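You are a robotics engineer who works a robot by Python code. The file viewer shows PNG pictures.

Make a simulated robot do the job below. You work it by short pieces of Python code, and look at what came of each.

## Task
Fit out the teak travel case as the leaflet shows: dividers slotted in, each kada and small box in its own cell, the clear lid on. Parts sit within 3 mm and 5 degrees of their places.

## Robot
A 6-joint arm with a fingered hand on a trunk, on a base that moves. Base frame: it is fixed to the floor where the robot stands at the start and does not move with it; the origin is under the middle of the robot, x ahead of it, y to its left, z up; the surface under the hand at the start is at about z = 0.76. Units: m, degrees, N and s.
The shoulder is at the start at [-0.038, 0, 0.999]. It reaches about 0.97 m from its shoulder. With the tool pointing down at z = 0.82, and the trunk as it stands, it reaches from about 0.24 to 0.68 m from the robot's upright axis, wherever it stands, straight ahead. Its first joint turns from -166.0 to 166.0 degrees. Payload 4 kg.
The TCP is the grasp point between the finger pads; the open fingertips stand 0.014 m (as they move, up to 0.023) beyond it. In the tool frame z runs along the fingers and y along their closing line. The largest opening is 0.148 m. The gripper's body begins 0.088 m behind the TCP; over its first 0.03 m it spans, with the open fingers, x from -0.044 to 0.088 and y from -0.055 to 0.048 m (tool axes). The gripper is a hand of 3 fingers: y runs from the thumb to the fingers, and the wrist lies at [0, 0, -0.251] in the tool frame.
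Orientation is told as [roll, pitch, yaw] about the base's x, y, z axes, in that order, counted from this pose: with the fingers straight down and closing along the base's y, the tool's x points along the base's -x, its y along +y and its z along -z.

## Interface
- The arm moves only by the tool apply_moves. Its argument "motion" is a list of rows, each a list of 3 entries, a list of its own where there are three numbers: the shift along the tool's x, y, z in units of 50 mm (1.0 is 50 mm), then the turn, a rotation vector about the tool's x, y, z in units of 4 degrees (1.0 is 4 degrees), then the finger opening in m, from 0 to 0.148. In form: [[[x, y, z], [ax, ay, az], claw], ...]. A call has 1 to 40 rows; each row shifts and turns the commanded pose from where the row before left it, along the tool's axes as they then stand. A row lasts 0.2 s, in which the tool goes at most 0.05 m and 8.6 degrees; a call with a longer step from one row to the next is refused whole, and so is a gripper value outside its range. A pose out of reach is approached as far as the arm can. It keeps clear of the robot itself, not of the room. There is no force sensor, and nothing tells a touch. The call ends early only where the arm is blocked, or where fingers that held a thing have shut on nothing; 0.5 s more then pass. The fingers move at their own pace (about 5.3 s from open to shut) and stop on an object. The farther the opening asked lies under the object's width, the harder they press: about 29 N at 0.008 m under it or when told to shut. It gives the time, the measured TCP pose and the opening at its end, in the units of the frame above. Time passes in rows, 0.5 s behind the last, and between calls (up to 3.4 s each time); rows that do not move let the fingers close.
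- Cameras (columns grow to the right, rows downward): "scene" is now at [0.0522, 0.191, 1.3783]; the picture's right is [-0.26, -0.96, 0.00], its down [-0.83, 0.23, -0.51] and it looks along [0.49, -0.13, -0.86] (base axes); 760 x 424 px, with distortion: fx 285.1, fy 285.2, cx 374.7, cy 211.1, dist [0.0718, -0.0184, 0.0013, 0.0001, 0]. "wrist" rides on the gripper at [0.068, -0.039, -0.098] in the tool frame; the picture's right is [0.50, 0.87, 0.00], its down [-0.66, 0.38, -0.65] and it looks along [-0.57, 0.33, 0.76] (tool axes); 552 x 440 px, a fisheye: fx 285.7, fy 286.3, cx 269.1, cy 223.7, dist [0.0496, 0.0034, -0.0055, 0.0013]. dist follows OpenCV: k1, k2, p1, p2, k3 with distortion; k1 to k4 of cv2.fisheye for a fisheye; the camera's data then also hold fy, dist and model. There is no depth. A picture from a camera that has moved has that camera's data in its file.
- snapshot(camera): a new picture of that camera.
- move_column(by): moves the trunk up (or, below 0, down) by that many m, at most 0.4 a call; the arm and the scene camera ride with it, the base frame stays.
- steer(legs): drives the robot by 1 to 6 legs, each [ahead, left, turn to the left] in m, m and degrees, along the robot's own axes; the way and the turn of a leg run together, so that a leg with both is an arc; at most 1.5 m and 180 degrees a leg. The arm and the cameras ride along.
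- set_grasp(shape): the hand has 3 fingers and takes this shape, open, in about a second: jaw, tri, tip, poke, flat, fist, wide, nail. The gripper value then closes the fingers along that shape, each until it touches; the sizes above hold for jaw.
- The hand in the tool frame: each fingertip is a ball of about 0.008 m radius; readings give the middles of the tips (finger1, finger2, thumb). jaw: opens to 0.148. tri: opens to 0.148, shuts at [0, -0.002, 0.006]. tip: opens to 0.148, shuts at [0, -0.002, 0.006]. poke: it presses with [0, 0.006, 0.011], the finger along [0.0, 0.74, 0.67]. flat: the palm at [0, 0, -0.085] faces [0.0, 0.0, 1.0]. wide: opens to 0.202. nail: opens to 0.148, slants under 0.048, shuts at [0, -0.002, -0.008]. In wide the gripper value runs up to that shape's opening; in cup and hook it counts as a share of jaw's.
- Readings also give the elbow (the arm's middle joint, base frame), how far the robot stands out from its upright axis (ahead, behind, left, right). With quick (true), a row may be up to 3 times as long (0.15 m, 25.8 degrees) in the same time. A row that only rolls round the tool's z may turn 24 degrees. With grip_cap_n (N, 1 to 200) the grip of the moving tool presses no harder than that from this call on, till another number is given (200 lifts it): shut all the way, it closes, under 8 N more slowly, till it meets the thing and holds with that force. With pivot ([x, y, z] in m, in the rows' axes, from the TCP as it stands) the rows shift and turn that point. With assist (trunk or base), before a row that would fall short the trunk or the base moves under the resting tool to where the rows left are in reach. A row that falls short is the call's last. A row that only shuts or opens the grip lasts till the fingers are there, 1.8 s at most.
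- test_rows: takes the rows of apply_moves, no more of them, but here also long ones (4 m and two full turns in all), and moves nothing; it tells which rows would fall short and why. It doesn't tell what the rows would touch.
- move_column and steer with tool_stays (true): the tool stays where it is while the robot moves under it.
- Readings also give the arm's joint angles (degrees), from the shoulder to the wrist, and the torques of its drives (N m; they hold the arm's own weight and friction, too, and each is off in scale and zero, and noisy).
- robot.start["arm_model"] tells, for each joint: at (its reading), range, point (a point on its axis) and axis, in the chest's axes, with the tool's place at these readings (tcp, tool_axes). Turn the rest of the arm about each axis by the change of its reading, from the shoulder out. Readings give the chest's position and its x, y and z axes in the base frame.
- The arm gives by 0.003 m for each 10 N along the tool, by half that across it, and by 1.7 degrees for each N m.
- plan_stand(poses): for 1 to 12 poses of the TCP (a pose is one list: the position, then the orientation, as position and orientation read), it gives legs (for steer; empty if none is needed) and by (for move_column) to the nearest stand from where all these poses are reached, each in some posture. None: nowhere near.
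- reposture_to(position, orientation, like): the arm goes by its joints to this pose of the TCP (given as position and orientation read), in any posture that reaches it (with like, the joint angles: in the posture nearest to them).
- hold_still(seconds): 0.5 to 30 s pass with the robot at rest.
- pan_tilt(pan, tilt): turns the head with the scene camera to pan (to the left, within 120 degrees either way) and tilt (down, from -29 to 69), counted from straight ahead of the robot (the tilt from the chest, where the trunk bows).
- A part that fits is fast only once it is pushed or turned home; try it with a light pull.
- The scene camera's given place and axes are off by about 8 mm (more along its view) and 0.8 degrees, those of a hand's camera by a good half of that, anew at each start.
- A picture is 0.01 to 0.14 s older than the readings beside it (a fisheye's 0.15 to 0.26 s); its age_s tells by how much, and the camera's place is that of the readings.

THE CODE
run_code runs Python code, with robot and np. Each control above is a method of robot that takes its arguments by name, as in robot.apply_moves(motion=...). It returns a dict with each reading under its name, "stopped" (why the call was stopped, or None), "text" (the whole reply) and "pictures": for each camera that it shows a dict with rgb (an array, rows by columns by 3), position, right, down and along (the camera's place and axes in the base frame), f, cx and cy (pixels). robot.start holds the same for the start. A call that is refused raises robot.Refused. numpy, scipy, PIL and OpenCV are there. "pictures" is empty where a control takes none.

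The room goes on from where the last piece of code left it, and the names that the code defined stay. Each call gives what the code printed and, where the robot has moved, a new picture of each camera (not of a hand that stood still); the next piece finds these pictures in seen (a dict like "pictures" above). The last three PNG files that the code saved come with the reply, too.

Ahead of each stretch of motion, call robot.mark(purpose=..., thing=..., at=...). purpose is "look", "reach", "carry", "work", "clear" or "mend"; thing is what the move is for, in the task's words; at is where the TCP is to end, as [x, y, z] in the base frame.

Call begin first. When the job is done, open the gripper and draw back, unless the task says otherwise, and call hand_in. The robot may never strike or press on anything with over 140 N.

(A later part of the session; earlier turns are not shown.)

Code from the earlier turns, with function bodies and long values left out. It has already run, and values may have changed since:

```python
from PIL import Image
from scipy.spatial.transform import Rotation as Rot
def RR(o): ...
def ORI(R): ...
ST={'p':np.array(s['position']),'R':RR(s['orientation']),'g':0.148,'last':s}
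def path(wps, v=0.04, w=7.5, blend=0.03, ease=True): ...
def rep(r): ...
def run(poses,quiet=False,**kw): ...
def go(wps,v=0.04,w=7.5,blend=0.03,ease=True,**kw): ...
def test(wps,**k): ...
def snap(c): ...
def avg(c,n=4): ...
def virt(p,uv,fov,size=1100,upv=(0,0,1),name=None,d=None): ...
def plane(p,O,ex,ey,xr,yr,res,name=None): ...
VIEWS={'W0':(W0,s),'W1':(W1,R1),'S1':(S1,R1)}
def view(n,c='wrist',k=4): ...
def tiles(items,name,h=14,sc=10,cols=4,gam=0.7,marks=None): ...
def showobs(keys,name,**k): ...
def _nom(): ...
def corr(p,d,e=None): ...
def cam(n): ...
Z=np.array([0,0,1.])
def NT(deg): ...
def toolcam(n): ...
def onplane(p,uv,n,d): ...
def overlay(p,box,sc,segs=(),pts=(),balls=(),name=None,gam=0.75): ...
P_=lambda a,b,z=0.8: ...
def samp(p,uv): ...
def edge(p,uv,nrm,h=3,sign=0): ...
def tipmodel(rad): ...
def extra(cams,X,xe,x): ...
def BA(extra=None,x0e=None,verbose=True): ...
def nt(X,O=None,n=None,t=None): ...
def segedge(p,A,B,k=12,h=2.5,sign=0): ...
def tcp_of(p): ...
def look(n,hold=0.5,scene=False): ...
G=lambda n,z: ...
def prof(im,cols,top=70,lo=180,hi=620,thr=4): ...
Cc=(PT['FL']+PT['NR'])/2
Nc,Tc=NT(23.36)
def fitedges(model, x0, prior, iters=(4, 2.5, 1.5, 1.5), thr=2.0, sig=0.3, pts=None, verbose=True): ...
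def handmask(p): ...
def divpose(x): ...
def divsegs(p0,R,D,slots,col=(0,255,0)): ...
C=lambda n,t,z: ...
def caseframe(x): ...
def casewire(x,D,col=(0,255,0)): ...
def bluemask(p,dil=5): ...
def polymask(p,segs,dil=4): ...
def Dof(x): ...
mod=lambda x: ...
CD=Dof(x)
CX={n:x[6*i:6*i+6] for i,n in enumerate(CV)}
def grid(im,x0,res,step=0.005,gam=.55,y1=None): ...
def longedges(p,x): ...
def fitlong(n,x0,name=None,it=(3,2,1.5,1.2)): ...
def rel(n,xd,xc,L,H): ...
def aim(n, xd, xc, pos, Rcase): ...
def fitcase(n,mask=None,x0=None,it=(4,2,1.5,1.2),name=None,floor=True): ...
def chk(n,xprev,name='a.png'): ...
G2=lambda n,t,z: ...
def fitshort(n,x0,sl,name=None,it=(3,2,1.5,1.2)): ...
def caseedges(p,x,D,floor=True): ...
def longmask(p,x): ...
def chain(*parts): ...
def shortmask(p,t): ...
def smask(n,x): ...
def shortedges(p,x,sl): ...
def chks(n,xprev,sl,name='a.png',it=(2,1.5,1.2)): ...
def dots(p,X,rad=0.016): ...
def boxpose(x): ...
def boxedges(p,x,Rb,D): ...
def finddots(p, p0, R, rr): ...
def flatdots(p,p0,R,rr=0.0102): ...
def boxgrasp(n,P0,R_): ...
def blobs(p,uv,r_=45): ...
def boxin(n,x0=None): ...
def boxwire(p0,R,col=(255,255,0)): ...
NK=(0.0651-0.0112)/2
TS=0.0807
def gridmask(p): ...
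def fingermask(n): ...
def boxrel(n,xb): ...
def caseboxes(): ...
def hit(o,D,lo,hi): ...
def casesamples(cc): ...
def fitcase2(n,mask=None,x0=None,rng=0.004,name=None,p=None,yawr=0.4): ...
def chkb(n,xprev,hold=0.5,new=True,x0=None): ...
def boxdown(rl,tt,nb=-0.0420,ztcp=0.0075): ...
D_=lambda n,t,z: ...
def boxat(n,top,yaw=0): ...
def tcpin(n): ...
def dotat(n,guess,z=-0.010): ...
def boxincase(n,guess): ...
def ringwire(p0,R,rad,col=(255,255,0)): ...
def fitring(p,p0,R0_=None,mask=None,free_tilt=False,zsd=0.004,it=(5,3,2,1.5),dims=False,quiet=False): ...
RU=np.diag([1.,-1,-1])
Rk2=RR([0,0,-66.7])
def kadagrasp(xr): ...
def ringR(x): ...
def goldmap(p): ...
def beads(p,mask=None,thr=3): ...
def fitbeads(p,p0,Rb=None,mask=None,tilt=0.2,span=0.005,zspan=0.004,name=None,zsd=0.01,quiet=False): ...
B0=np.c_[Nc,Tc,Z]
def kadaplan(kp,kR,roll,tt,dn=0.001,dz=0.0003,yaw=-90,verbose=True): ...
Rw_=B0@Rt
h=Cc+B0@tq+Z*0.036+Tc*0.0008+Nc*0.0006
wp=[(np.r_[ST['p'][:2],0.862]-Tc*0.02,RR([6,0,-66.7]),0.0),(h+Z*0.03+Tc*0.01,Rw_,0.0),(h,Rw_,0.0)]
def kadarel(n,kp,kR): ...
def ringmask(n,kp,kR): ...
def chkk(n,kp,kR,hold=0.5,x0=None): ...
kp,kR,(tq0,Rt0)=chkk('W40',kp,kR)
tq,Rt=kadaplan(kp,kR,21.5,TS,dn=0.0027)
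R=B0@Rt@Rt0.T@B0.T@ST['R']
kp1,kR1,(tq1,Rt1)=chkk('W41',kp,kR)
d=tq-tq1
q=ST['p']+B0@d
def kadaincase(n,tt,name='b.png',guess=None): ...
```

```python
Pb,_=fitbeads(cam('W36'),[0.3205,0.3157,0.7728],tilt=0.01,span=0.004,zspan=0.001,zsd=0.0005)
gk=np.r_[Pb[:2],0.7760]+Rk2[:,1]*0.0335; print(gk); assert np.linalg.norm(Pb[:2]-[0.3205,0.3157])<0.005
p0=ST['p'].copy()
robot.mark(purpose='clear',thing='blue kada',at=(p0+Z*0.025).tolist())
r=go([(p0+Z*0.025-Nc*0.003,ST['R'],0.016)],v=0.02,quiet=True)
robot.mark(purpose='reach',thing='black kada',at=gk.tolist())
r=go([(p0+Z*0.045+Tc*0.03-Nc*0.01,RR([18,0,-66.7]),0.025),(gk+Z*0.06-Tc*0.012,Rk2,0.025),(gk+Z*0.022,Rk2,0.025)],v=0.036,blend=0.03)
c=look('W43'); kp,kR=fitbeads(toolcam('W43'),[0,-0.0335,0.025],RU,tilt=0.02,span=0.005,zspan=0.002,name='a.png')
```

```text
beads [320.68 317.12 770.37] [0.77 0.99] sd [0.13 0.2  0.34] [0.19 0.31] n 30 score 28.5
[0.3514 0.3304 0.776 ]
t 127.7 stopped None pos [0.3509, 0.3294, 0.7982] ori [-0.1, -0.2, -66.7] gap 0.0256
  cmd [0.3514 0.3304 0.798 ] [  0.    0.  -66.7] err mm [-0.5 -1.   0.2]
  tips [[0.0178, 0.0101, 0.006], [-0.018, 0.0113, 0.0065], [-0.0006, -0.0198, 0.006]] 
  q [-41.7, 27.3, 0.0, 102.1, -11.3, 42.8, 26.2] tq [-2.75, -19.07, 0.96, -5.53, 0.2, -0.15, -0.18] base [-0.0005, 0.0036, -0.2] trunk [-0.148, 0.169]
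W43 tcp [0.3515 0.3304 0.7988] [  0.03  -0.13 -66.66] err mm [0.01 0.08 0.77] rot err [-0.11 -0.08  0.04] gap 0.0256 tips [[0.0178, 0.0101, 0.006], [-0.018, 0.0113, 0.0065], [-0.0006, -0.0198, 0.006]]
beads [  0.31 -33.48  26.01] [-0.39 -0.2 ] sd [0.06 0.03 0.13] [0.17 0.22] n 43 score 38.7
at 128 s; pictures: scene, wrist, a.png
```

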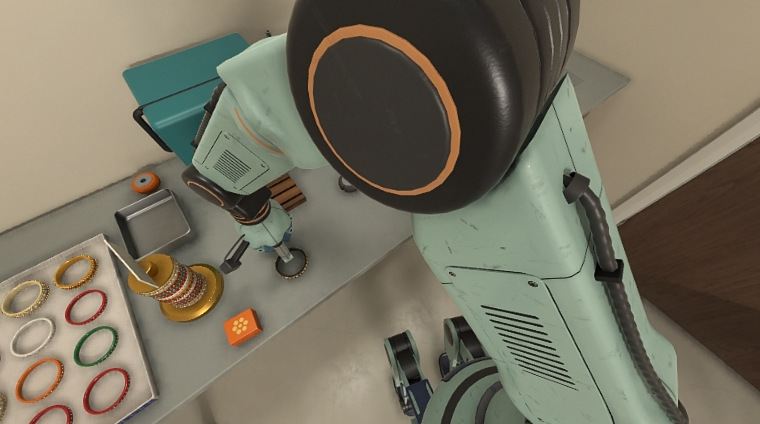

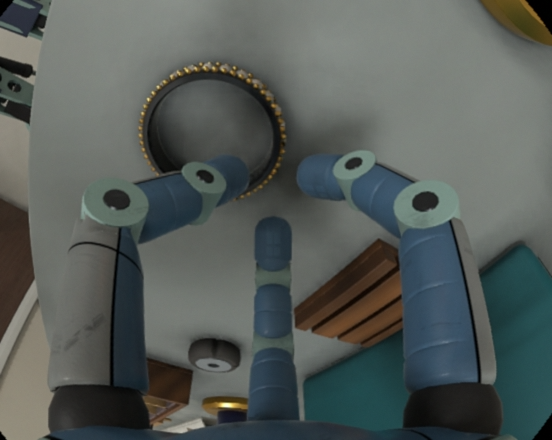

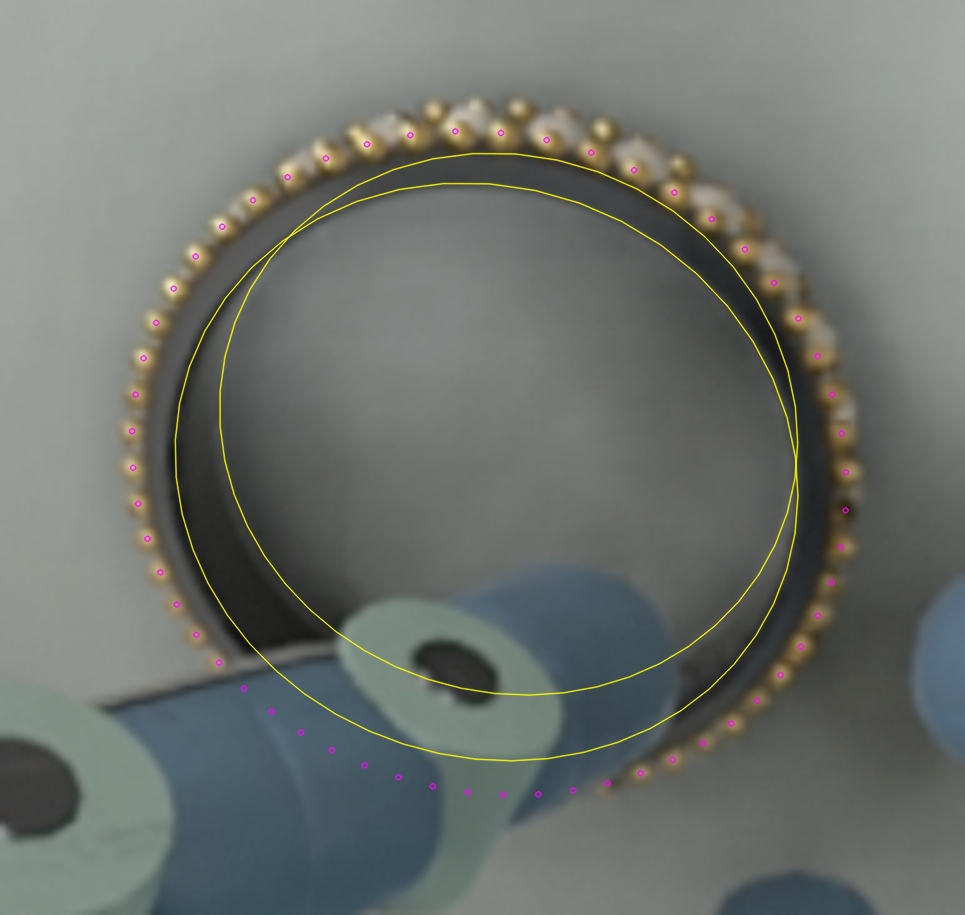

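```python
g=kadagrasp(kp); R=ST['R']
r=run(chain(([(g,R,0.025)],dict(v=0.010)),[(g,R,0.0)]*2),grip_cap_n=10); assert 0.002<r['finger_gap']<0.012
Rw_=B0@RR([21.5,0,-90]); h=C(0.0513,-TS+0.0022,0.852)
robot.mark(purpose='carry',thing='black kada',at=(h-Z*0.04).tolist())
r=run(chain(([(g+Z*0.012,R,0.0)],dict(v=0.006,ease=False)),([(np.r_[g[:2],0.872]-Tc*0.03,RR([4,0,-66.7]),0.0),(h+Z*0.026+Tc*0.012,Rw_,0.0),(h,Rw_,0.0)],dict(v=0.034,blend=0.03))))
c=look('W44'); kp,kR=fitbeads(toolcam('W44'),[0,-0.034,0.006],RU,name='b.png'); fitcase2('W44',fingermask('W44')|ringmask('W44',kp,kR),name='a.png'); tq0,Rt0=kadarel('W44',kp,kR)
for roll in(20,21.5,23,25): kadaplan(kp,kR,roll,-TS,dn=0.0027)
```

```text
t 130.7 stopped None pos [0.3523, 0.3289, 0.774] ori [-0.1, -0.1, -66.7] gap 0.0077
  cmd [0.3513 0.3307 0.7752] [  0.    0.  -66.7] err mm [ 1.  -1.8 -1.2]
  tips [[0.005, 0.0043, 0.0036], [-0.0086, 0.0061, 0.0056], [0.0003, -0.0111, 0.0052]] 
  q [-41.4, 29.7, 0.0, 102.5, -11.8, 40.0, 26.6] tq [-3.02, -19.3, 1.0, -5.63, 0.13, -0.05, -0.11] base [-0.0005, 0.0036, -0.2] trunk [-0.148, 0.169]
t 135.6 stopped None pos [0.5926, -0.1384, 0.8525] ori [21.4, -0.2, -66.6] gap 0.0077
  cmd [ 0.5926 -0.1379  0.852 ] [ 21.5    0.   -66.64] err mm [ 0.  -0.5  0.5]
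  tips [[0.0059, 0.0042, 0.0047], [-0.0071, 0.0046, 0.004], [-0.0003, -0.0118, 0.0062]] 
  q [18.6, 29.5, 0.0, 85.9, 27.5, 40.5, -60.3] tq [0.32, -21.33, 0.82, -7.42, 0.27, -0.37, -0.04] base [-0.0005, 0.0036, -0.2] trunk [-0.148, 0.169]
W44 tcp [ 0.593  -0.1373  0.8521] [ 21.48  -0.24 -66.51] err mm [0.42 0.58 0.05] rot err [-0.23 -0.07  0.13] gap 0.0077 tips [[0.0059, 0.0042, 0.0047], [-0.0071, 0.0046, 0.004], [-0.0003, -0.0118, 0.0062]]
beads [ -1.56 -35.44   5.58] [-4.85  2.35] sd [0.06 0.03 0.11] [0.18 0.23] n 37 score 31.8
case W44 [ 1.21  0.21  0.39  0.12 -0.55  0.  ] [0.09 0.04 0.16 0.09 0.08 0.05] pts 139 med res 0.14
tcp [ 51.12 -78.25  43.39] top centre [ 20.01 -79.99  25.52] low edge [ -3.98 -77.47  -0.32] tilt 25.9
roll 20 ring tilt 25.0 tcp [ 52.6 -78.3   2.9] finger clearance [-0.5 -1.5 -2.4]
roll 21.5 ring tilt 26.5 tcp [ 51.5 -78.3   4.4] finger clearance [ 1.4  0.  -1. ]
roll 23 ring tilt 27.9 tcp [ 50.3 -78.3   5.8] finger clearance [3.2 1.5 0.7]
roll 25 ring tilt 29.9 tcp [ 48.7 -78.3   7.7] finger clearance [5.8 3.8 3.1]
at 136 s; pictures: scene, wrist, b.png, a.png
```

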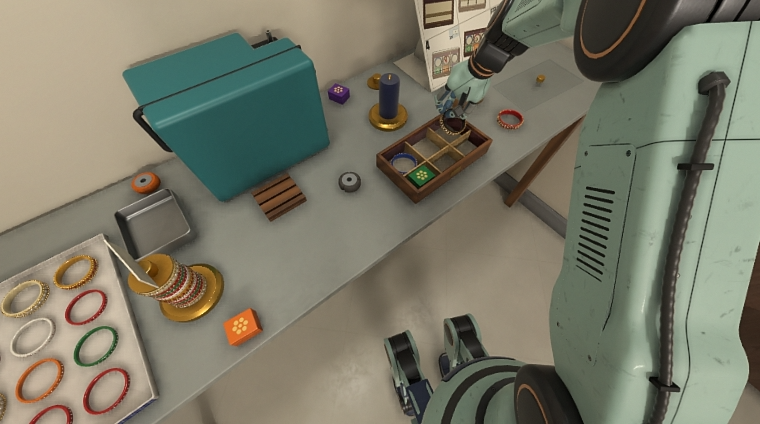

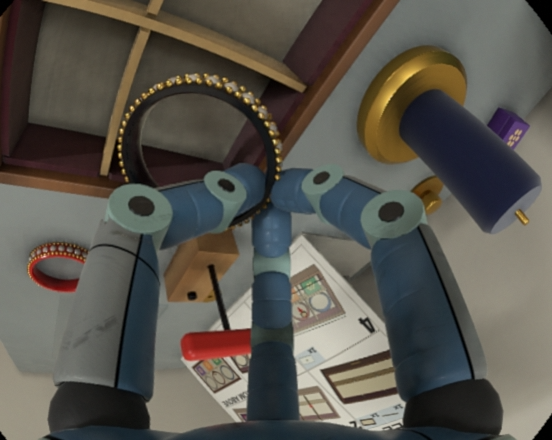

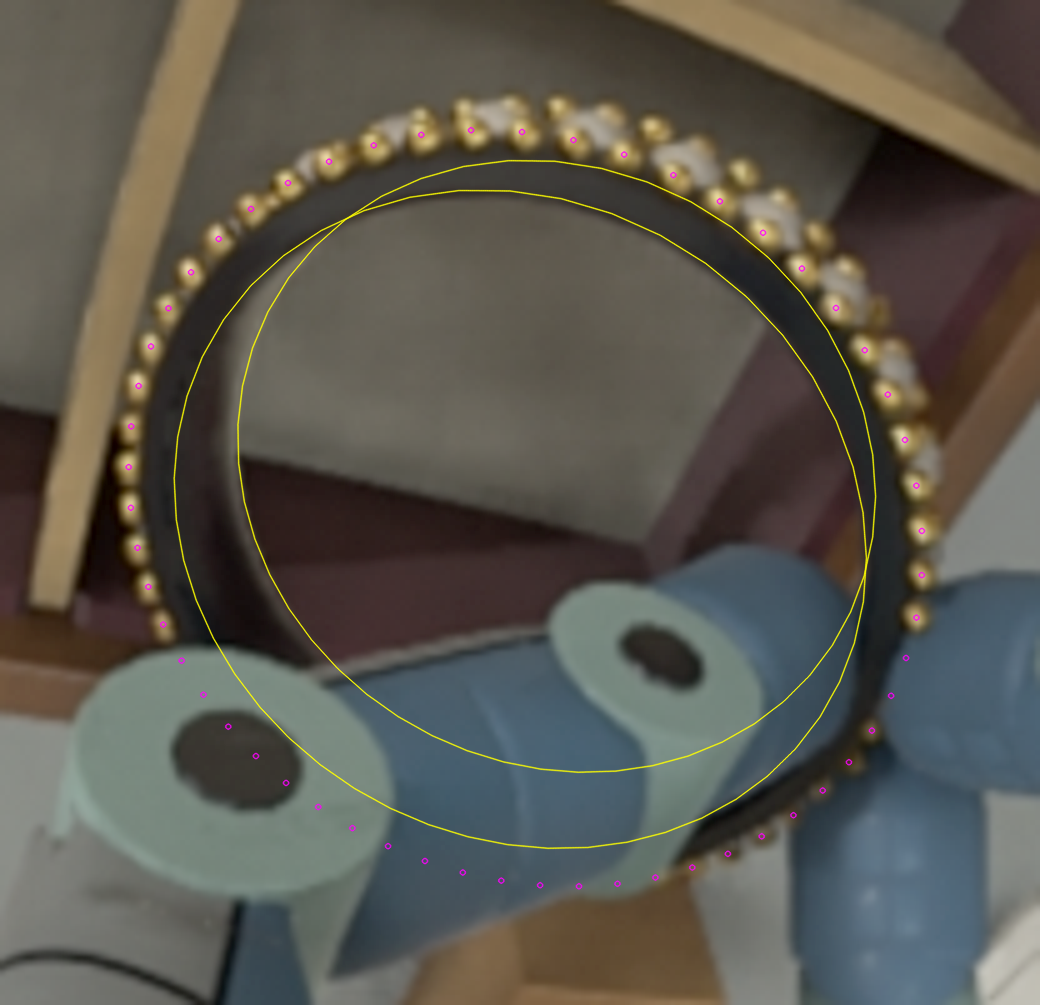

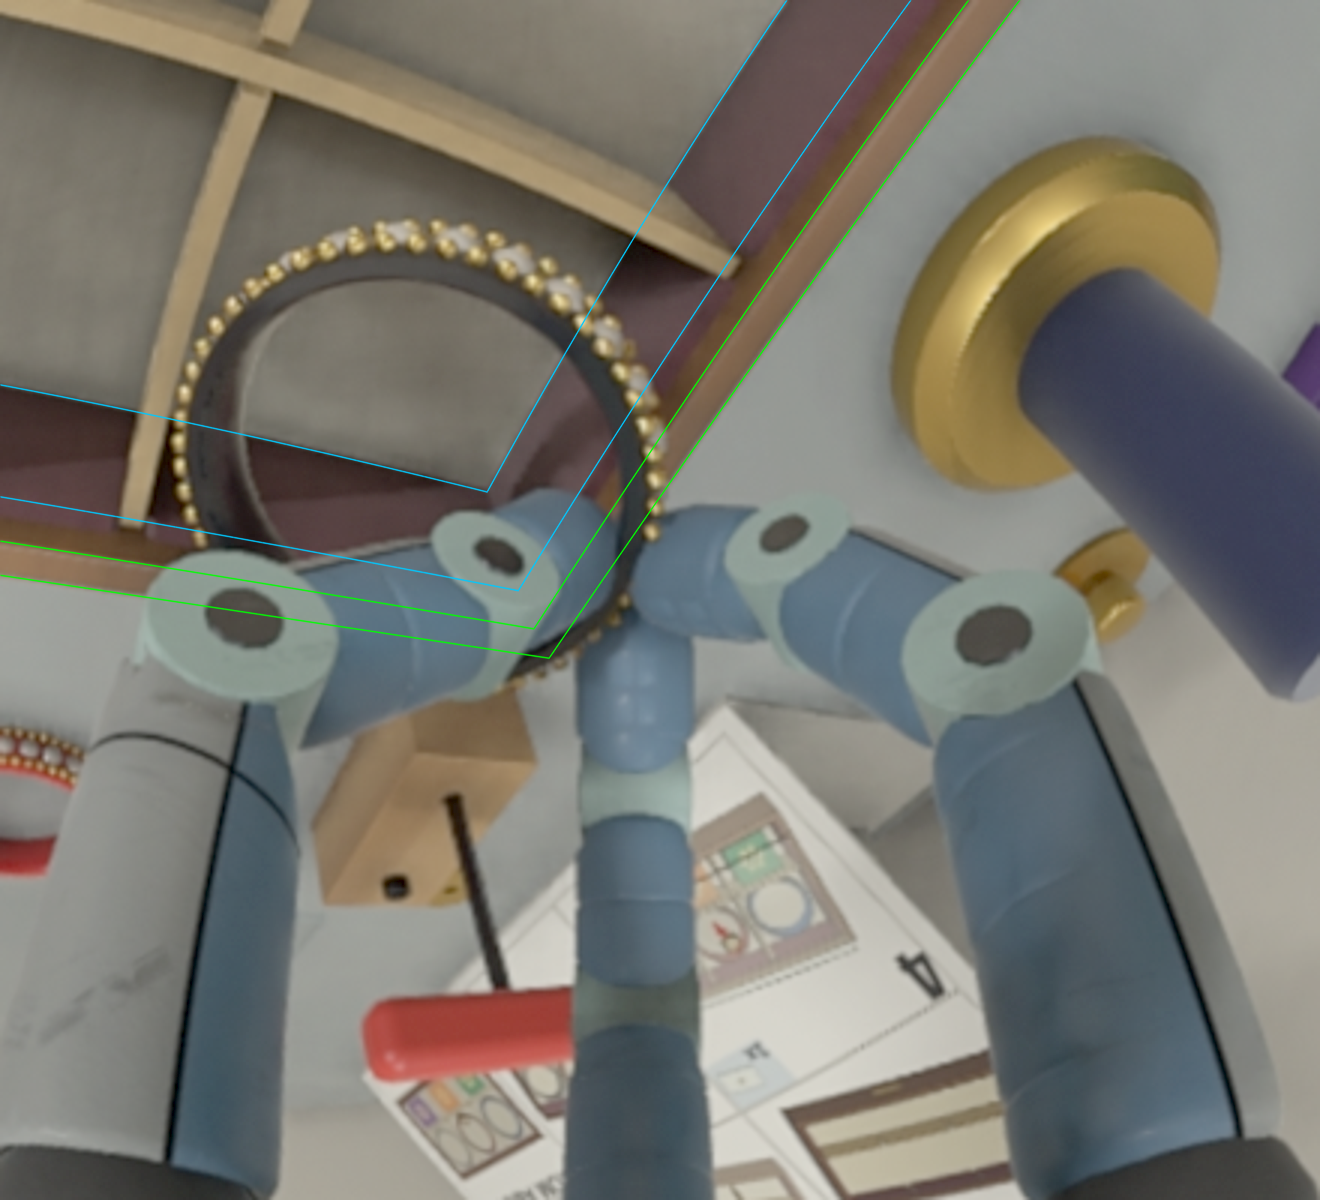

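```python
tq,Rt=kadaplan(kp,kR,22.6,-TS+0.0003,dn=0.0027,dz=0.0)
q=ST['p']+B0@(tq-tq0); R=B0@Rt@Rt0.T@B0.T@ST['R']; print(q,ORI(R))
r=go([(q+Z*0.0345,R,0.0),(q,R,0.0)],v=0.007,w=3,blend=0.002)
kp1,kR1,(tq1,Rt1)=chkk('W45',kp,kR)
d=tq-tq1; print(d*1000); assert np.abs(d).max()<0.003 and np.linalg.norm(kp1-kp)<0.0015
q=ST['p']+B0@d
r=run([(q,R,0.0),(q,R,0.016)])
c=look('W46',0.5); fitcase2('W46',fingermask('W46')); e=kadaincase('W46',-TS)
```

```text
roll 22.6 ring tilt 27.6 tcp [ 50.6 -78.    5.1] finger clearance [2.5 1.  0.1]
[ 0.592  -0.1378  0.8138] [ 23.1709   0.3607 -66.7581]
t 137.9 stopped None pos [0.5936, -0.1371, 0.8158] ori [23.3, 0.2, -67.1] gap 0.0076
  cmd [ 0.592  -0.1378  0.8138] [ 23.1709   0.3607 -66.7581] err mm [1.6 0.7 2. ]
  tips [[0.0071, 0.0058, 0.0052], [-0.0081, 0.0069, 0.0044], [0.0003, -0.0101, 0.0045]] 
  q [18.8, 32.3, 0.0, 88.3, 33.8, 35.4, -66.4] tq [2.92, -19.5, 0.84, -4.03, -0.37, 0.37, -0.12] base [-0.0005, 0.0036, -0.2] trunk [-0.148, 0.169]
W45 tcp [ 0.5941 -0.1357  0.8161] [ 23.25   0.18 -66.94] err mm [2.04 2.15 2.38] rot err [-0.13 -0.14 -0.18] gap 0.0076 tips [[0.0071, 0.0058, 0.0052], [-0.0081, 0.0069, 0.0044], [0.0003, -0.0101, 0.0045]]
beads [ -0.75 -33.03  -0.07] [7.96 5.58] sd [0.13 0.05 0.3 ] [0.7 0.5] n 15 score 13.5
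case W45 [-0.44  0.8   1.98  0.39 -0.1  -0.38] [0.08 0.04 0.17 0.08 0.11 0.05] pts 113 med res 0.21
tcp [ 54.52 -77.47   6.63] top centre [ 24.12 -78.31  -6.29] low edge [  0.06 -68.34 -30.21] tilt 21.5
[-3.8719 -0.5125 -1.4929]
Traceback (most recent call last):
  File "code72", line 5, in <module>
    d=tq-tq1; print(d*1000); assert np.abs(d).max()<0.003 and np.linalg.norm(kp1-kp)<0.0015
                                    ^^^^^^^^^^^^^^^^^^^^^^^^^^^^^^^^^^^^^^^^^^^^^^^^^^^^^^^
AssertionError
at 138 s; pictures: scene, wrist, a.png
```

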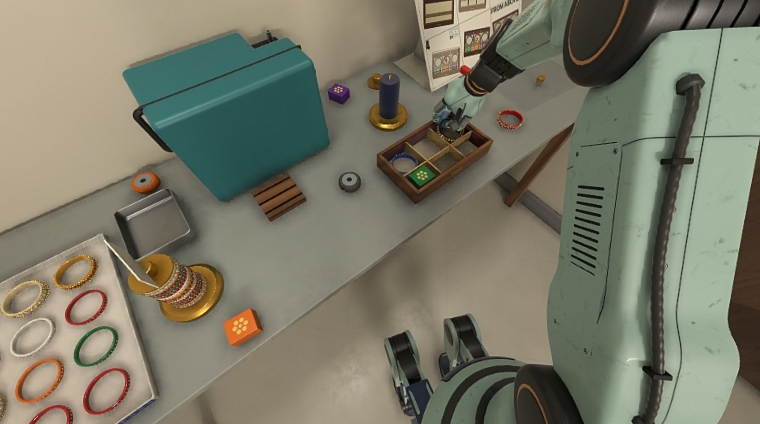

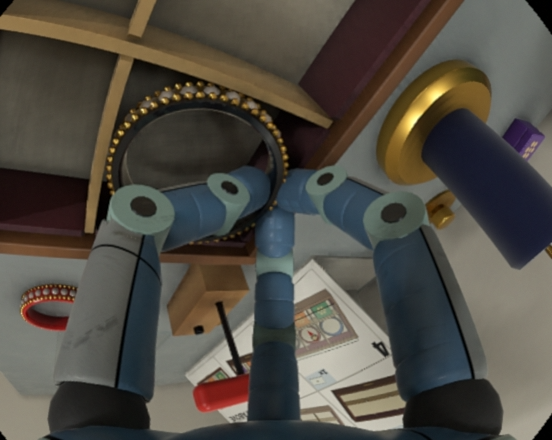

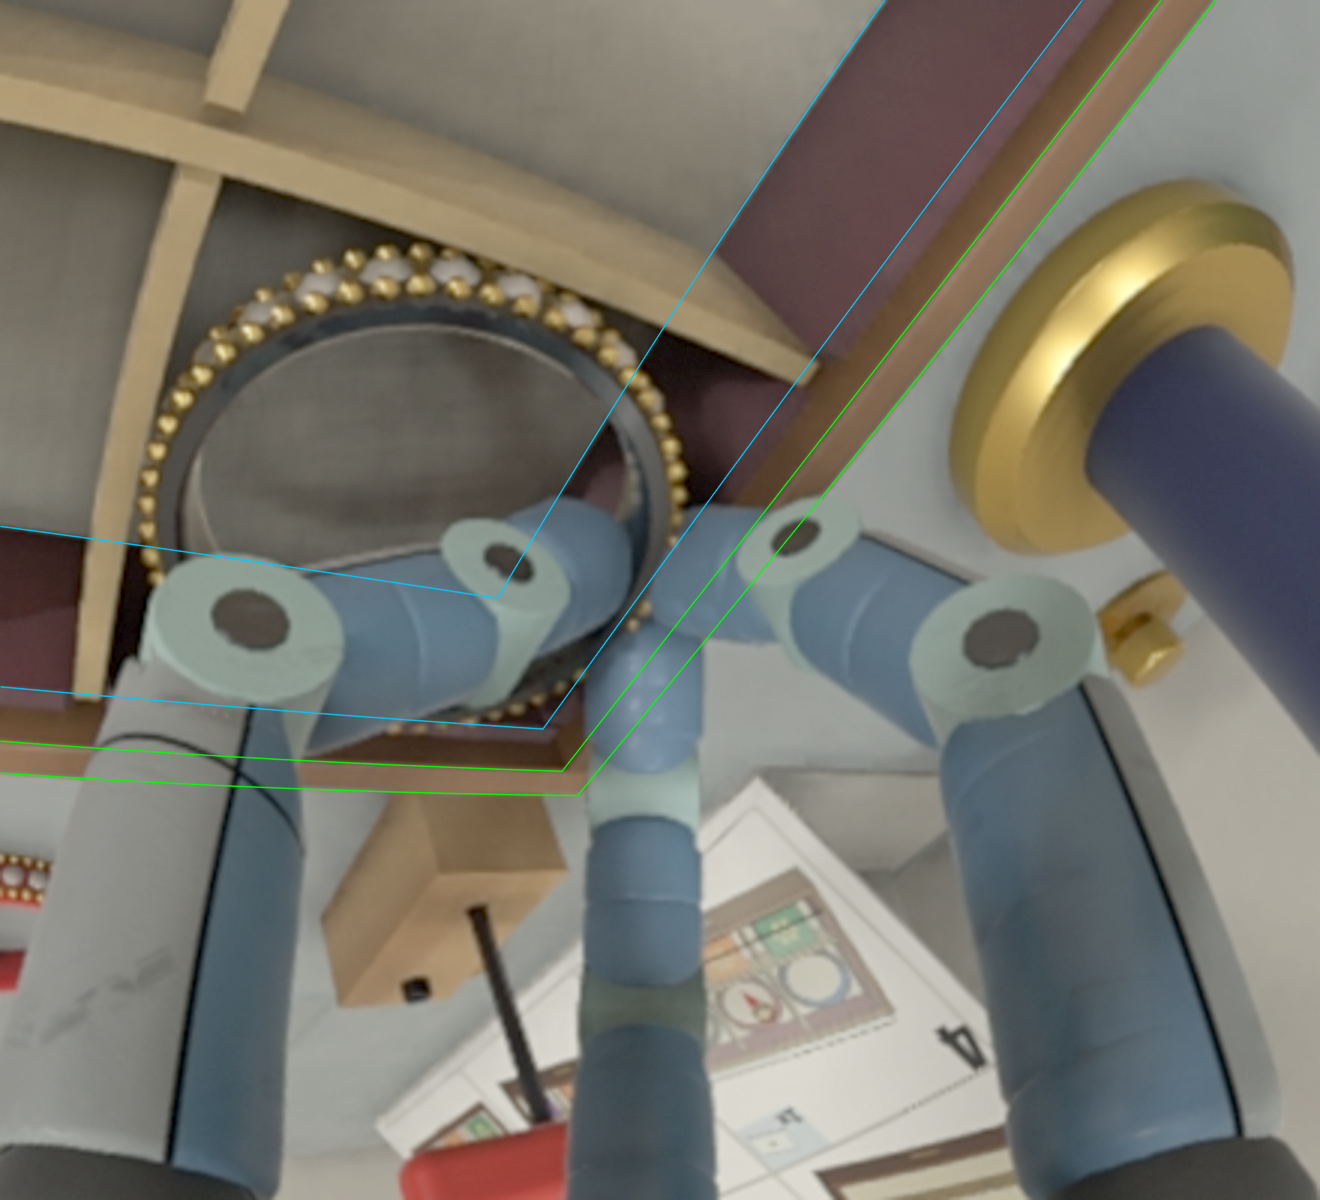

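```python
kp2,kR2=fitbeads(toolcam('W45'),[-0.001,-0.033,-0.001],RU@Rot.from_rotvec(np.radians([8,10,0])).as_matrix(),tilt=0.2,span=0.005,zspan=0.005,name='a.png')
def ringclear(tq,Rt,kp,kR,ro=0.0339):
    t=np.linspace(0,2*np.pi,72,endpoint=False); lo,hi=caseboxes(); P=np.vstack([tq+(kp+np.c_[ro*np.cos(t),ro*np.sin(t),0*t-z]@kR.T)@Rt.T for z in(0,.0063,.0127)])
    nm=['near wall','right wall','near liner','right liner','right short','far wall','left wall','far liner','left liner','left short','long']
    for k in range(len(lo)):
        D=np.maximum(lo[k]-P,P-hi[k]); d=np.where((D<0).all(1),D.max(1),np.linalg.norm(np.maximum(D,0),axis=1)); i=d.argmin()
        if d[i]<0.007: print('  ',nm[k],round(d[i]*1000,1),(P[i]*1000).round(1))
tq2,Rt2=kadarel('W45',kp2,kR2); ringclear(tq2,Rt2,kp2,kR2)
print('planned, at divider height'); ringclear(tq+Z*0.02,Rt,kp,kR)
S45=view('S45','scene'); Image.fromarray(np.hstack([overlay(cam(n),(365,100,505,210),5,casewire(np.zeros(6),CD)[:4]) for n in('S1','S45')])).save('b.png')
```

```text
beads [ -1.19 -31.39  -4.72] [ 4.85 -7.51] sd [0.07 0.03 0.1 ] [0.14 0.15] n 41 score 33.1
tcp [ 54.52 -77.47   6.63] top centre [ 23.8  -78.73  -1.36] low edge [ -5.39 -71.43 -19.94] tilt 10.6
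   right liner 5.8 [  25.2 -113.2  -12.5]
   right short 2.7 [ 25.8 -45.2  -8.9]
   far liner 5.7 [ 59.4 -80.   -7.7]
   long 1.7 [ -9.5 -78.1  -7.5]
planned, at divider height
   right liner 5.3 [  22.7 -113.8   -5. ]
   right short 3.7 [ 26.5 -46.2  -6.2]
   long 1.2 [-10.  -79.6  -9.3]
at 138 s; pictures: a.png, b.png
```

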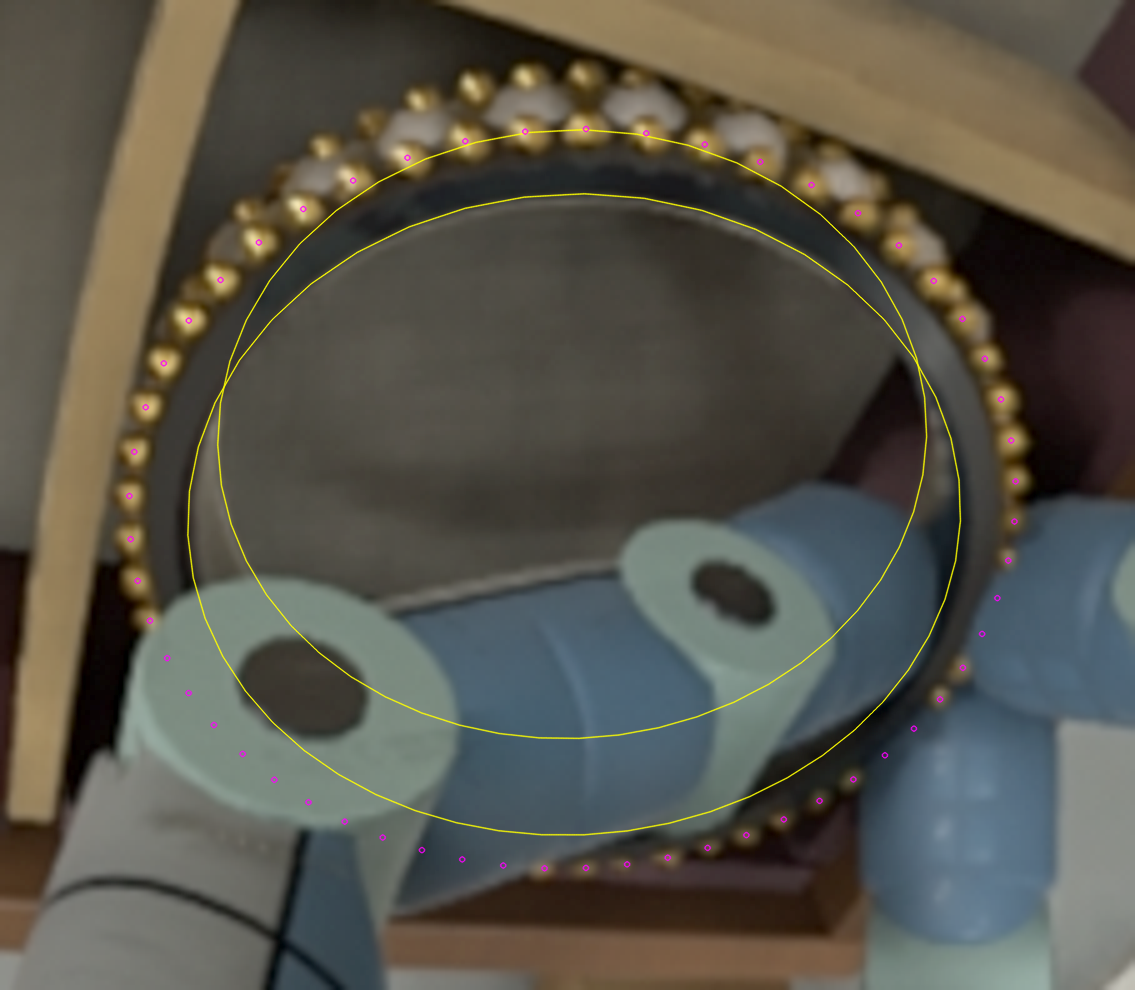

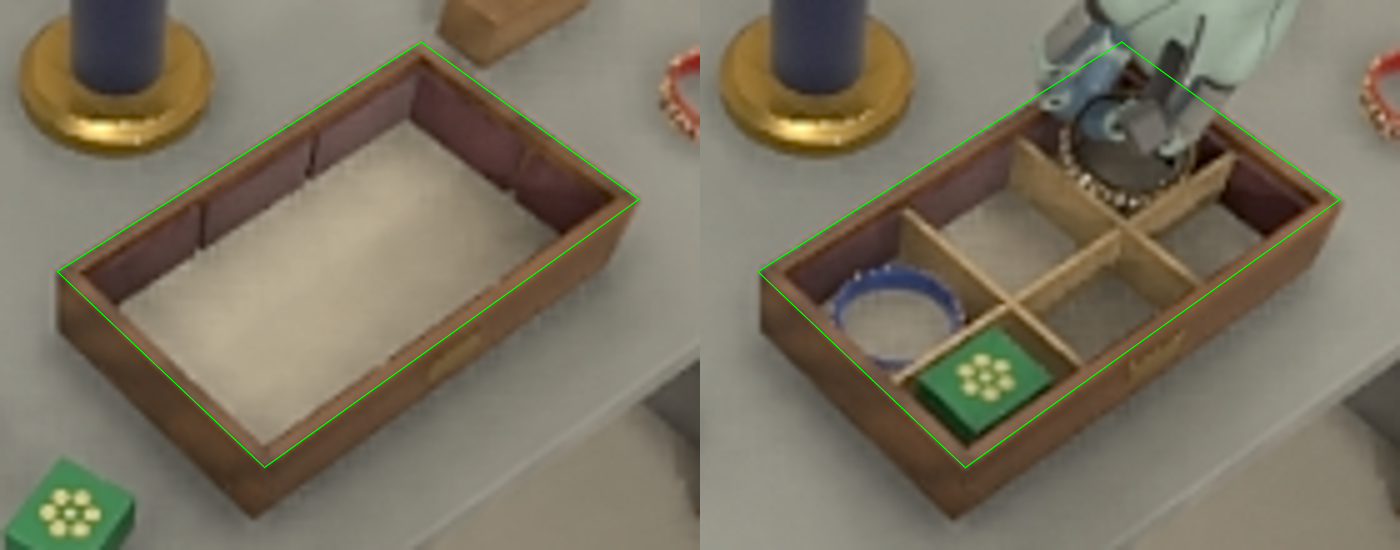

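```python
q=ST['p']+Nc*0.0052+Z*0.005
robot.mark(purpose='mend',thing='black kada',at=q.tolist())
r=go([(q,R,0.0)],v=0.003)
c=look('W46'); kp,kR=fitbeads(toolcam('W46'),[-0.001,-0.034,0.001],RU@Rot.from_rotvec(np.radians([3,2,0])).as_matrix(),tilt=0.2,zspan=0.006,name='b.png')
fitcase2('W46',fingermask('W46')|ringmask('W46',kp,kR),name='a.png'); tq0,Rt0=kadarel('W46',kp,kR); ringclear(tq0,Rt0,kp,kR)
```

```text
t 139.6 stopped None pos [0.596, -0.1367, 0.8207] ori [23.2, 0.3, -67.1] gap 0.0072
  cmd [ 0.5968 -0.1358  0.8188] [ 23.1709   0.3607 -66.7581] err mm [-0.8 -0.9  1.9]
  tips [[0.0066, 0.0046, 0.0052], [-0.0078, 0.0043, 0.005], [-0.0004, -0.011, 0.0042]] 
  q [18.6, 32.4, 0.0, 87.3, 32.8, 36.1, -65.2] tq [0.7, -21.54, 0.92, -6.9, 0.32, -0.24, -0.07] base [-0.0005, 0.0036, -0.2] trunk [-0.148, 0.169]
W46 tcp [ 0.5966 -0.1355  0.8204] [ 23.24   0.32 -66.98] err mm [-0.14  0.27  1.61] rot err [-0.01 -0.08 -0.23] gap 0.0072 tips [[0.0066, 0.0046, 0.0052], [-0.0078, 0.0043, 0.005], [-0.0004, -0.011, 0.0042]]
beads [ -0.6  -35.09   3.24] [-4.21 -0.3 ] sd [0.06 0.03 0.09] [0.14 0.21] n 40 score 33.7
case W46 [-0.92  0.07  2.11  0.38 -0.01 -0.51] [0.07 0.04 0.12 0.06 0.08 0.05] pts 119 med res 0.17
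tcp [ 57.62 -77.41  10.79] top centre [ 26.66 -78.12  -6.02] low edge [  1.95 -76.36 -31.26] tilt 24.5
   right liner 6.6 [  31.6 -112.4  -16.6]
   right short 1.7 [ 26.9 -44.2  -7. ]
   far wall 6.5 [ 62.8 -78.3  -3.6]
   far liner 3.5 [ 62.7 -75.4  -3.7]
   long 7.0 [ -4.2 -78.3 -20. ]
at 140 s; pictures: scene, wrist, b.png, a.png
```

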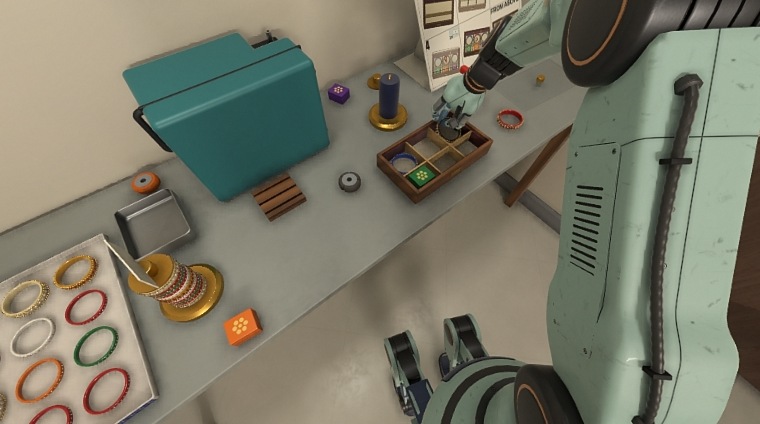

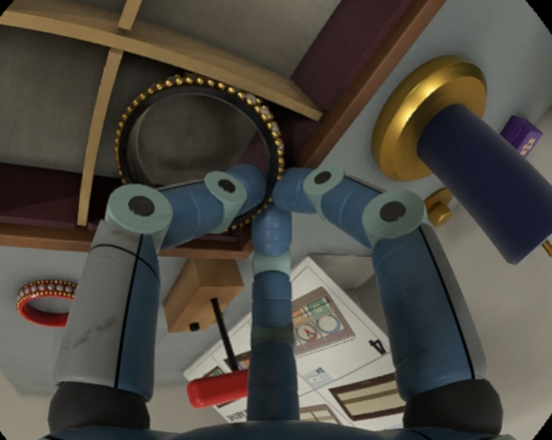

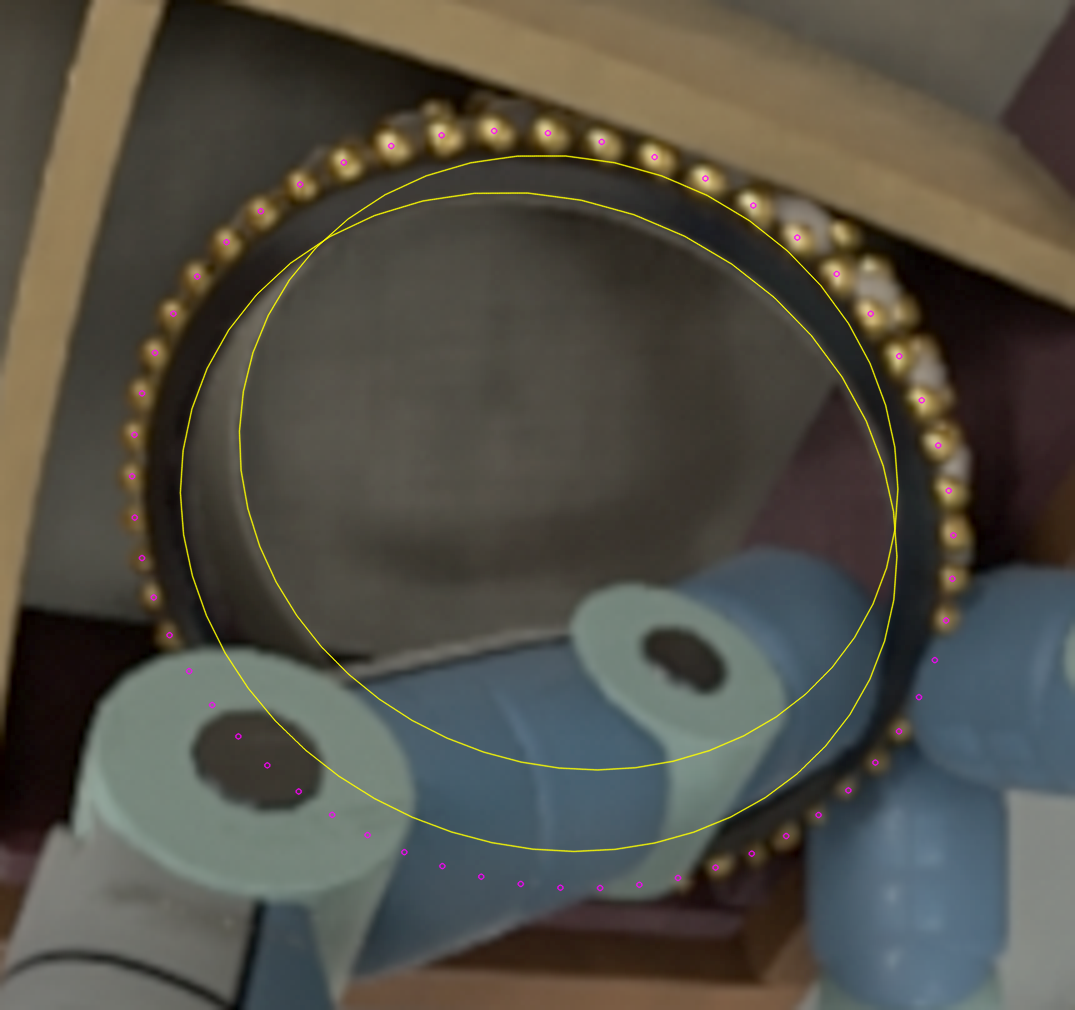

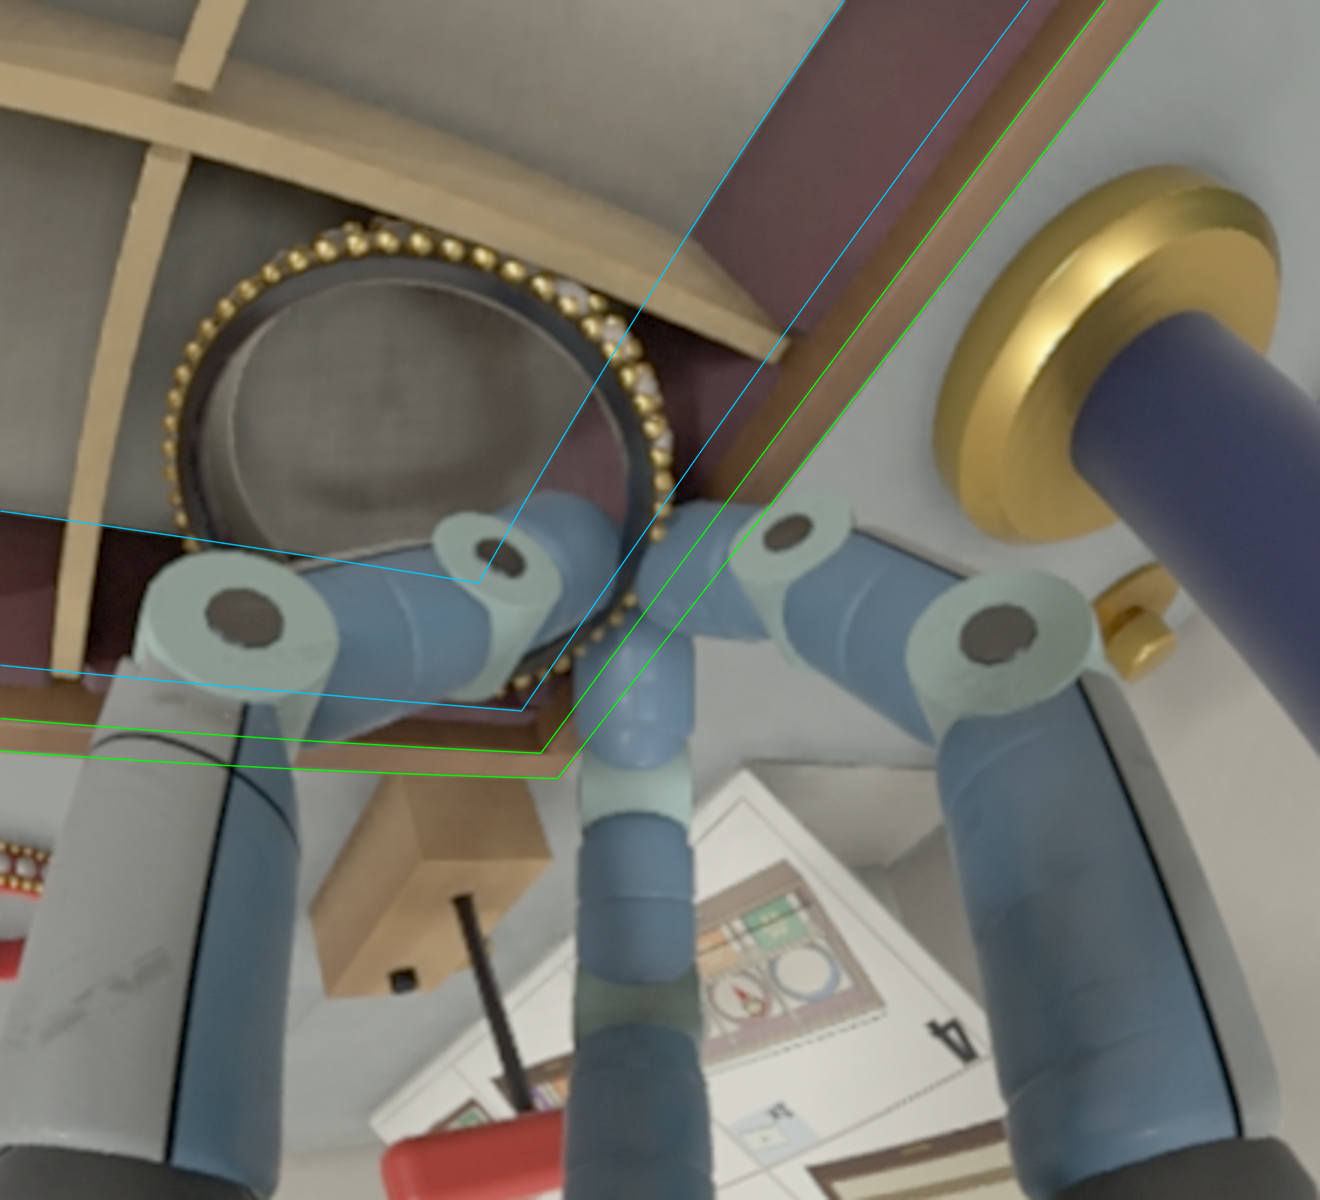

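```python
import inspect
print(ST)
for roll in [25,27,29]:
    for dn in [0.004,0.0045,0.005]:
        tq,Rt=kadaplan(kp,kR,roll,-TS,dn=dn,dz=0)
        print(roll,dn,np.round(tq*1000,1)); ringclear(tq,Rt,kp,kR)
```

```text
{'p': array([ 0.5968, -0.1358,  0.8188]), 'R': array([[-0.3946,  0.8457,  0.3593],
       [ 0.9188,  0.3605,  0.1606],
       [ 0.0063,  0.3935, -0.9193]]), 'g': np.float64(0.0), 'last': {'stopped': None, 'text': 'time_s: 140.1\nposition: [0.596, -0.1367, 0.8207]\norientation: [23.3, 0.3, -67.1]\nfinger_gap: 0.0072\nshape: jaw\nfingertips: [[0.0066, 0.0046, 0.0052], [-0.0078, 0.0043, 0.005], [-0.0004, -0.011, 0.0042]]\njoint angles: [18.6, 32.4, 0.0, 87.3, 32.9, 36.1, -65.2]\njoint torques: [0.73, -22.46, 0.88, -6.85, 0.34, -0.28, -0.09]\nelbow: [0.2376, -0.0716, 1.2456]\ntrunk travel left (down, up): [-0.148, 0.169]\nrobot x, y, heading: [-0.0005, 0.0036, -0.2]\nstands out: [0.631, 0.316, 0.348, 0.26]\nchest position: [-0.0651, -0.001, 1.0051]\nchest axes: [[0.9805, 0.0, -0.1967], [0.0, 1.0, 0.0], [0.1967, 0.0, 0.9805]]\nhead pan, tilt: [-15.2, 59.4]', 'time_s': 140.1, 'position': [0.596, -0.1367, 0.8207], 'orientation': [23.3, 0.3, -67.1], 'finger_gap': 0.0072, 'shape': 'jaw', 'fingertips': [[0.0066, 0.0046, 0.0052], [-0.0078, 0.0043, 0.005], [-0.0004, -0.011, 0.0042]], 'joint angles': [18.6, 32.4, 0.0, 87.3, 32.9, 36.1, -65.2], 'joint torques': [0.73, -22.46, 0.88, -6.85, 0.34, -0.28, -0.09], 'elbow': [0.2376, -0.0716, 1.2456], 'trunk travel left (down, up)': [-0.148, 0.169], 'robot x, y, heading': [-0.0005, 0.0036, -0.2], 'stands out': [0.631, 0.316, 0.348, 0.26], 'chest position': [-0.0651, -0.001, 1.0051], 'chest axes': [[0.9805, 0.0, -0.1967], [0.0, 1.0, 0.0], [0.1967, 0.0, 0.9805]], 'head pan, tilt': [-15.2, 59.4], 'pictures': {}}}
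roll 25 ring tilt 26.3 tcp [ 52.4 -79.5   3.6] finger clearance [ 0.3 -1.  -2. ]
25 0.004 [ 52.4 -79.5   3.6]
   right liner 4.6 [  27.2 -114.4  -24.6]
   right short 3.7 [ 22.3 -46.2 -15.1]
   long 2.7 [ -8.5 -80.1 -29.1]
roll 25 ring tilt 26.3 tcp [ 52.9 -79.5   3.6] finger clearance [-0.  -1.5 -2.5]
25 0.0045 [ 52.9 -79.5   3.6]
   right liner 4.6 [  27.7 -114.4  -24.6]
   right short 3.7 [ 22.8 -46.2 -15.1]
   far liner 6.6 [ 58.5 -80.4 -10.6]
   long 3.2 [ -8.  -80.1 -29.1]
roll 25 ring tilt 26.3 tcp [ 53.4 -79.5   3.6] finger clearance [-0.4 -2.  -2.9]
25 0.005 [ 53.4 -79.5   3.6]
   right liner 4.6 [  28.2 -114.4  -24.6]
   right short 3.7 [ 23.3 -46.2 -15.1]
   far liner 6.1 [ 59.  -80.4 -10.6]
   long 3.7 [ -7.5 -80.1 -29.1]
roll 27 ring tilt 28.3 tcp [ 50.8 -79.5   5.5] finger clearance [2.8 1.1 0.3]
27 0.004 [ 50.8 -79.5   5.5]
   right liner 4.6 [  26.6 -114.3  -23.6]
   right short 3.7 [ 21.5 -46.2 -14.3]
   long 2.4 [ -8.8 -80.1 -29.4]
roll 27 ring tilt 28.3 tcp [ 51.3 -79.5   5.5] finger clearance [ 2.5  0.6 -0.1]
27 0.0045 [ 51.3 -79.5   5.5]
   right liner 4.6 [  27.1 -114.3  -23.6]
   right short 3.7 [ 22.  -46.2 -14.3]
   long 2.9 [ -8.3 -80.1 -29.4]
roll 27 ring tilt 28.3 tcp [ 51.8 -79.5   5.5] finger clearance [ 2.2  0.1 -0.6]
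27 0.005 [ 51.8 -79.5   5.5]
   right liner 4.6 [  27.6 -114.3  -23.6]
   right short 3.7 [ 22.5 -46.2 -14.3]
   long 3.4 [ -7.8 -80.1 -29.4]
roll 29 ring tilt 30.3 tcp [ 49.2 -79.5   7.3] finger clearance [5.4 3.4 2.8]
29 0.004 [ 49.2 -79.5   7.3]
   right liner 4.6 [  26.  -114.3  -22.6]
   right short 3.7 [ 20.5 -46.2 -13.5]
   long 2.0 [ -9.2 -80.1 -29.6]
roll 29 ring tilt 30.3 tcp [ 49.7 -79.5   7.3] finger clearance [4.9 3.  2.4]
29 0.0045 [ 49.7 -79.5   7.3]
   right liner 4.6 [  26.5 -114.3  -22.6]
   right short 3.7 [ 21.  -46.2 -13.5]
   long 2.5 [ -8.7 -80.1 -29.6]
roll 29 ring tilt 30.3 tcp [ 50.2 -79.5   7.3] finger clearance [4.4 2.5 2. ]
29 0.005 [ 50.2 -79.5   7.3]
   right liner 4.6 [  27.  -114.3  -22.6]
   right short 3.7 [ 21.5 -46.2 -13.5]
   long 3.0 [ -8.2 -80.1 -29.6]
at 140 s; pictures: none, as the robot has not moved
```

```python
tq,Rt=kadaplan(kp,kR,28,-TS,dn=0.0045,dz=0.0003)
q=ST['p']+B0@(tq-tq0); R=B0@Rt@Rt0.T@B0.T@ST['R']
print(q,ORI(R))
robot.mark(purpose='carry',thing='black kada',at=list(map(float,q)))
qm=ST['p']+B0@((tq-tq0)*[0.45,0.9,0.1])
go([(qm,R,0.0),(q,R,0.0)],v=0.003,w=1.5,blend=0.002)
kp,kR,(tq0,Rt0)=chkk('W47',kp,kR,x0=CX['W46']*[1,1,0.3,0,0,1])
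ringclear(tq0,Rt0,kp,kR)
```

```text
roll 28 ring tilt 29.3 tcp [ 50.5 -79.5   6.7] finger clearance [4.  1.9 1.3]
[ 0.5911 -0.1405  0.8146] [ 27.9453   0.4462 -66.8908]
t 141.7 stopped None pos [0.5904, -0.141, 0.817] ori [27.9, 0.5, -67.0] gap 0.0072
  cmd [ 0.5911 -0.1405  0.8146] [ 27.9453   0.4462 -66.8908] err mm [-0.7 -0.5  2.4]
  tips [[0.0066, 0.0046, 0.0052], [-0.0078, 0.0043, 0.005], [-0.0004, -0.011, 0.0042]] 
  q [20.5, 31.5, 0.0, 92.0, 45.1, 32.9, -78.1] tq [1.02, -21.21, 0.83, -6.53, 0.41, -0.21, -0.09] base [-0.0005, 0.0036, -0.2] trunk [-0.148, 0.169]
W47 tcp [ 0.5909 -0.14    0.8162] [ 27.81   0.53 -67.04] err mm [-0.23  0.49  1.55] rot err [ 0.02  0.16 -0.15] gap 0.0072 tips [[0.0066, 0.0046, 0.0052], [-0.0078, 0.0043, 0.005], [-0.0004, -0.011, 0.0042]]
beads [ -0.76 -34.98   3.57] [0.07 0.28] sd [0.06 0.04 0.11] [0.2  0.23] n 33 score 26.5
case W47 [-1.    0.13  1.48  0.34  0.05 -0.5 ] [0.05 0.04 0.12 0.06 0.07 0.05] pts 93 med res 0.16
tcp [ 50.59 -79.4    7.27] top centre [ 21.34 -80.15 -12.23] low edge [ -1.3  -78.7  -39.35] tilt 29.0
   right liner 4.5 [  27.  -114.4  -22.4]
   right short 3.8 [ 21.8 -46.3 -13.2]
   long 2.9 [ -8.3 -80.2 -28.7]
at 142 s; pictures: scene, wrist, a.png
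```

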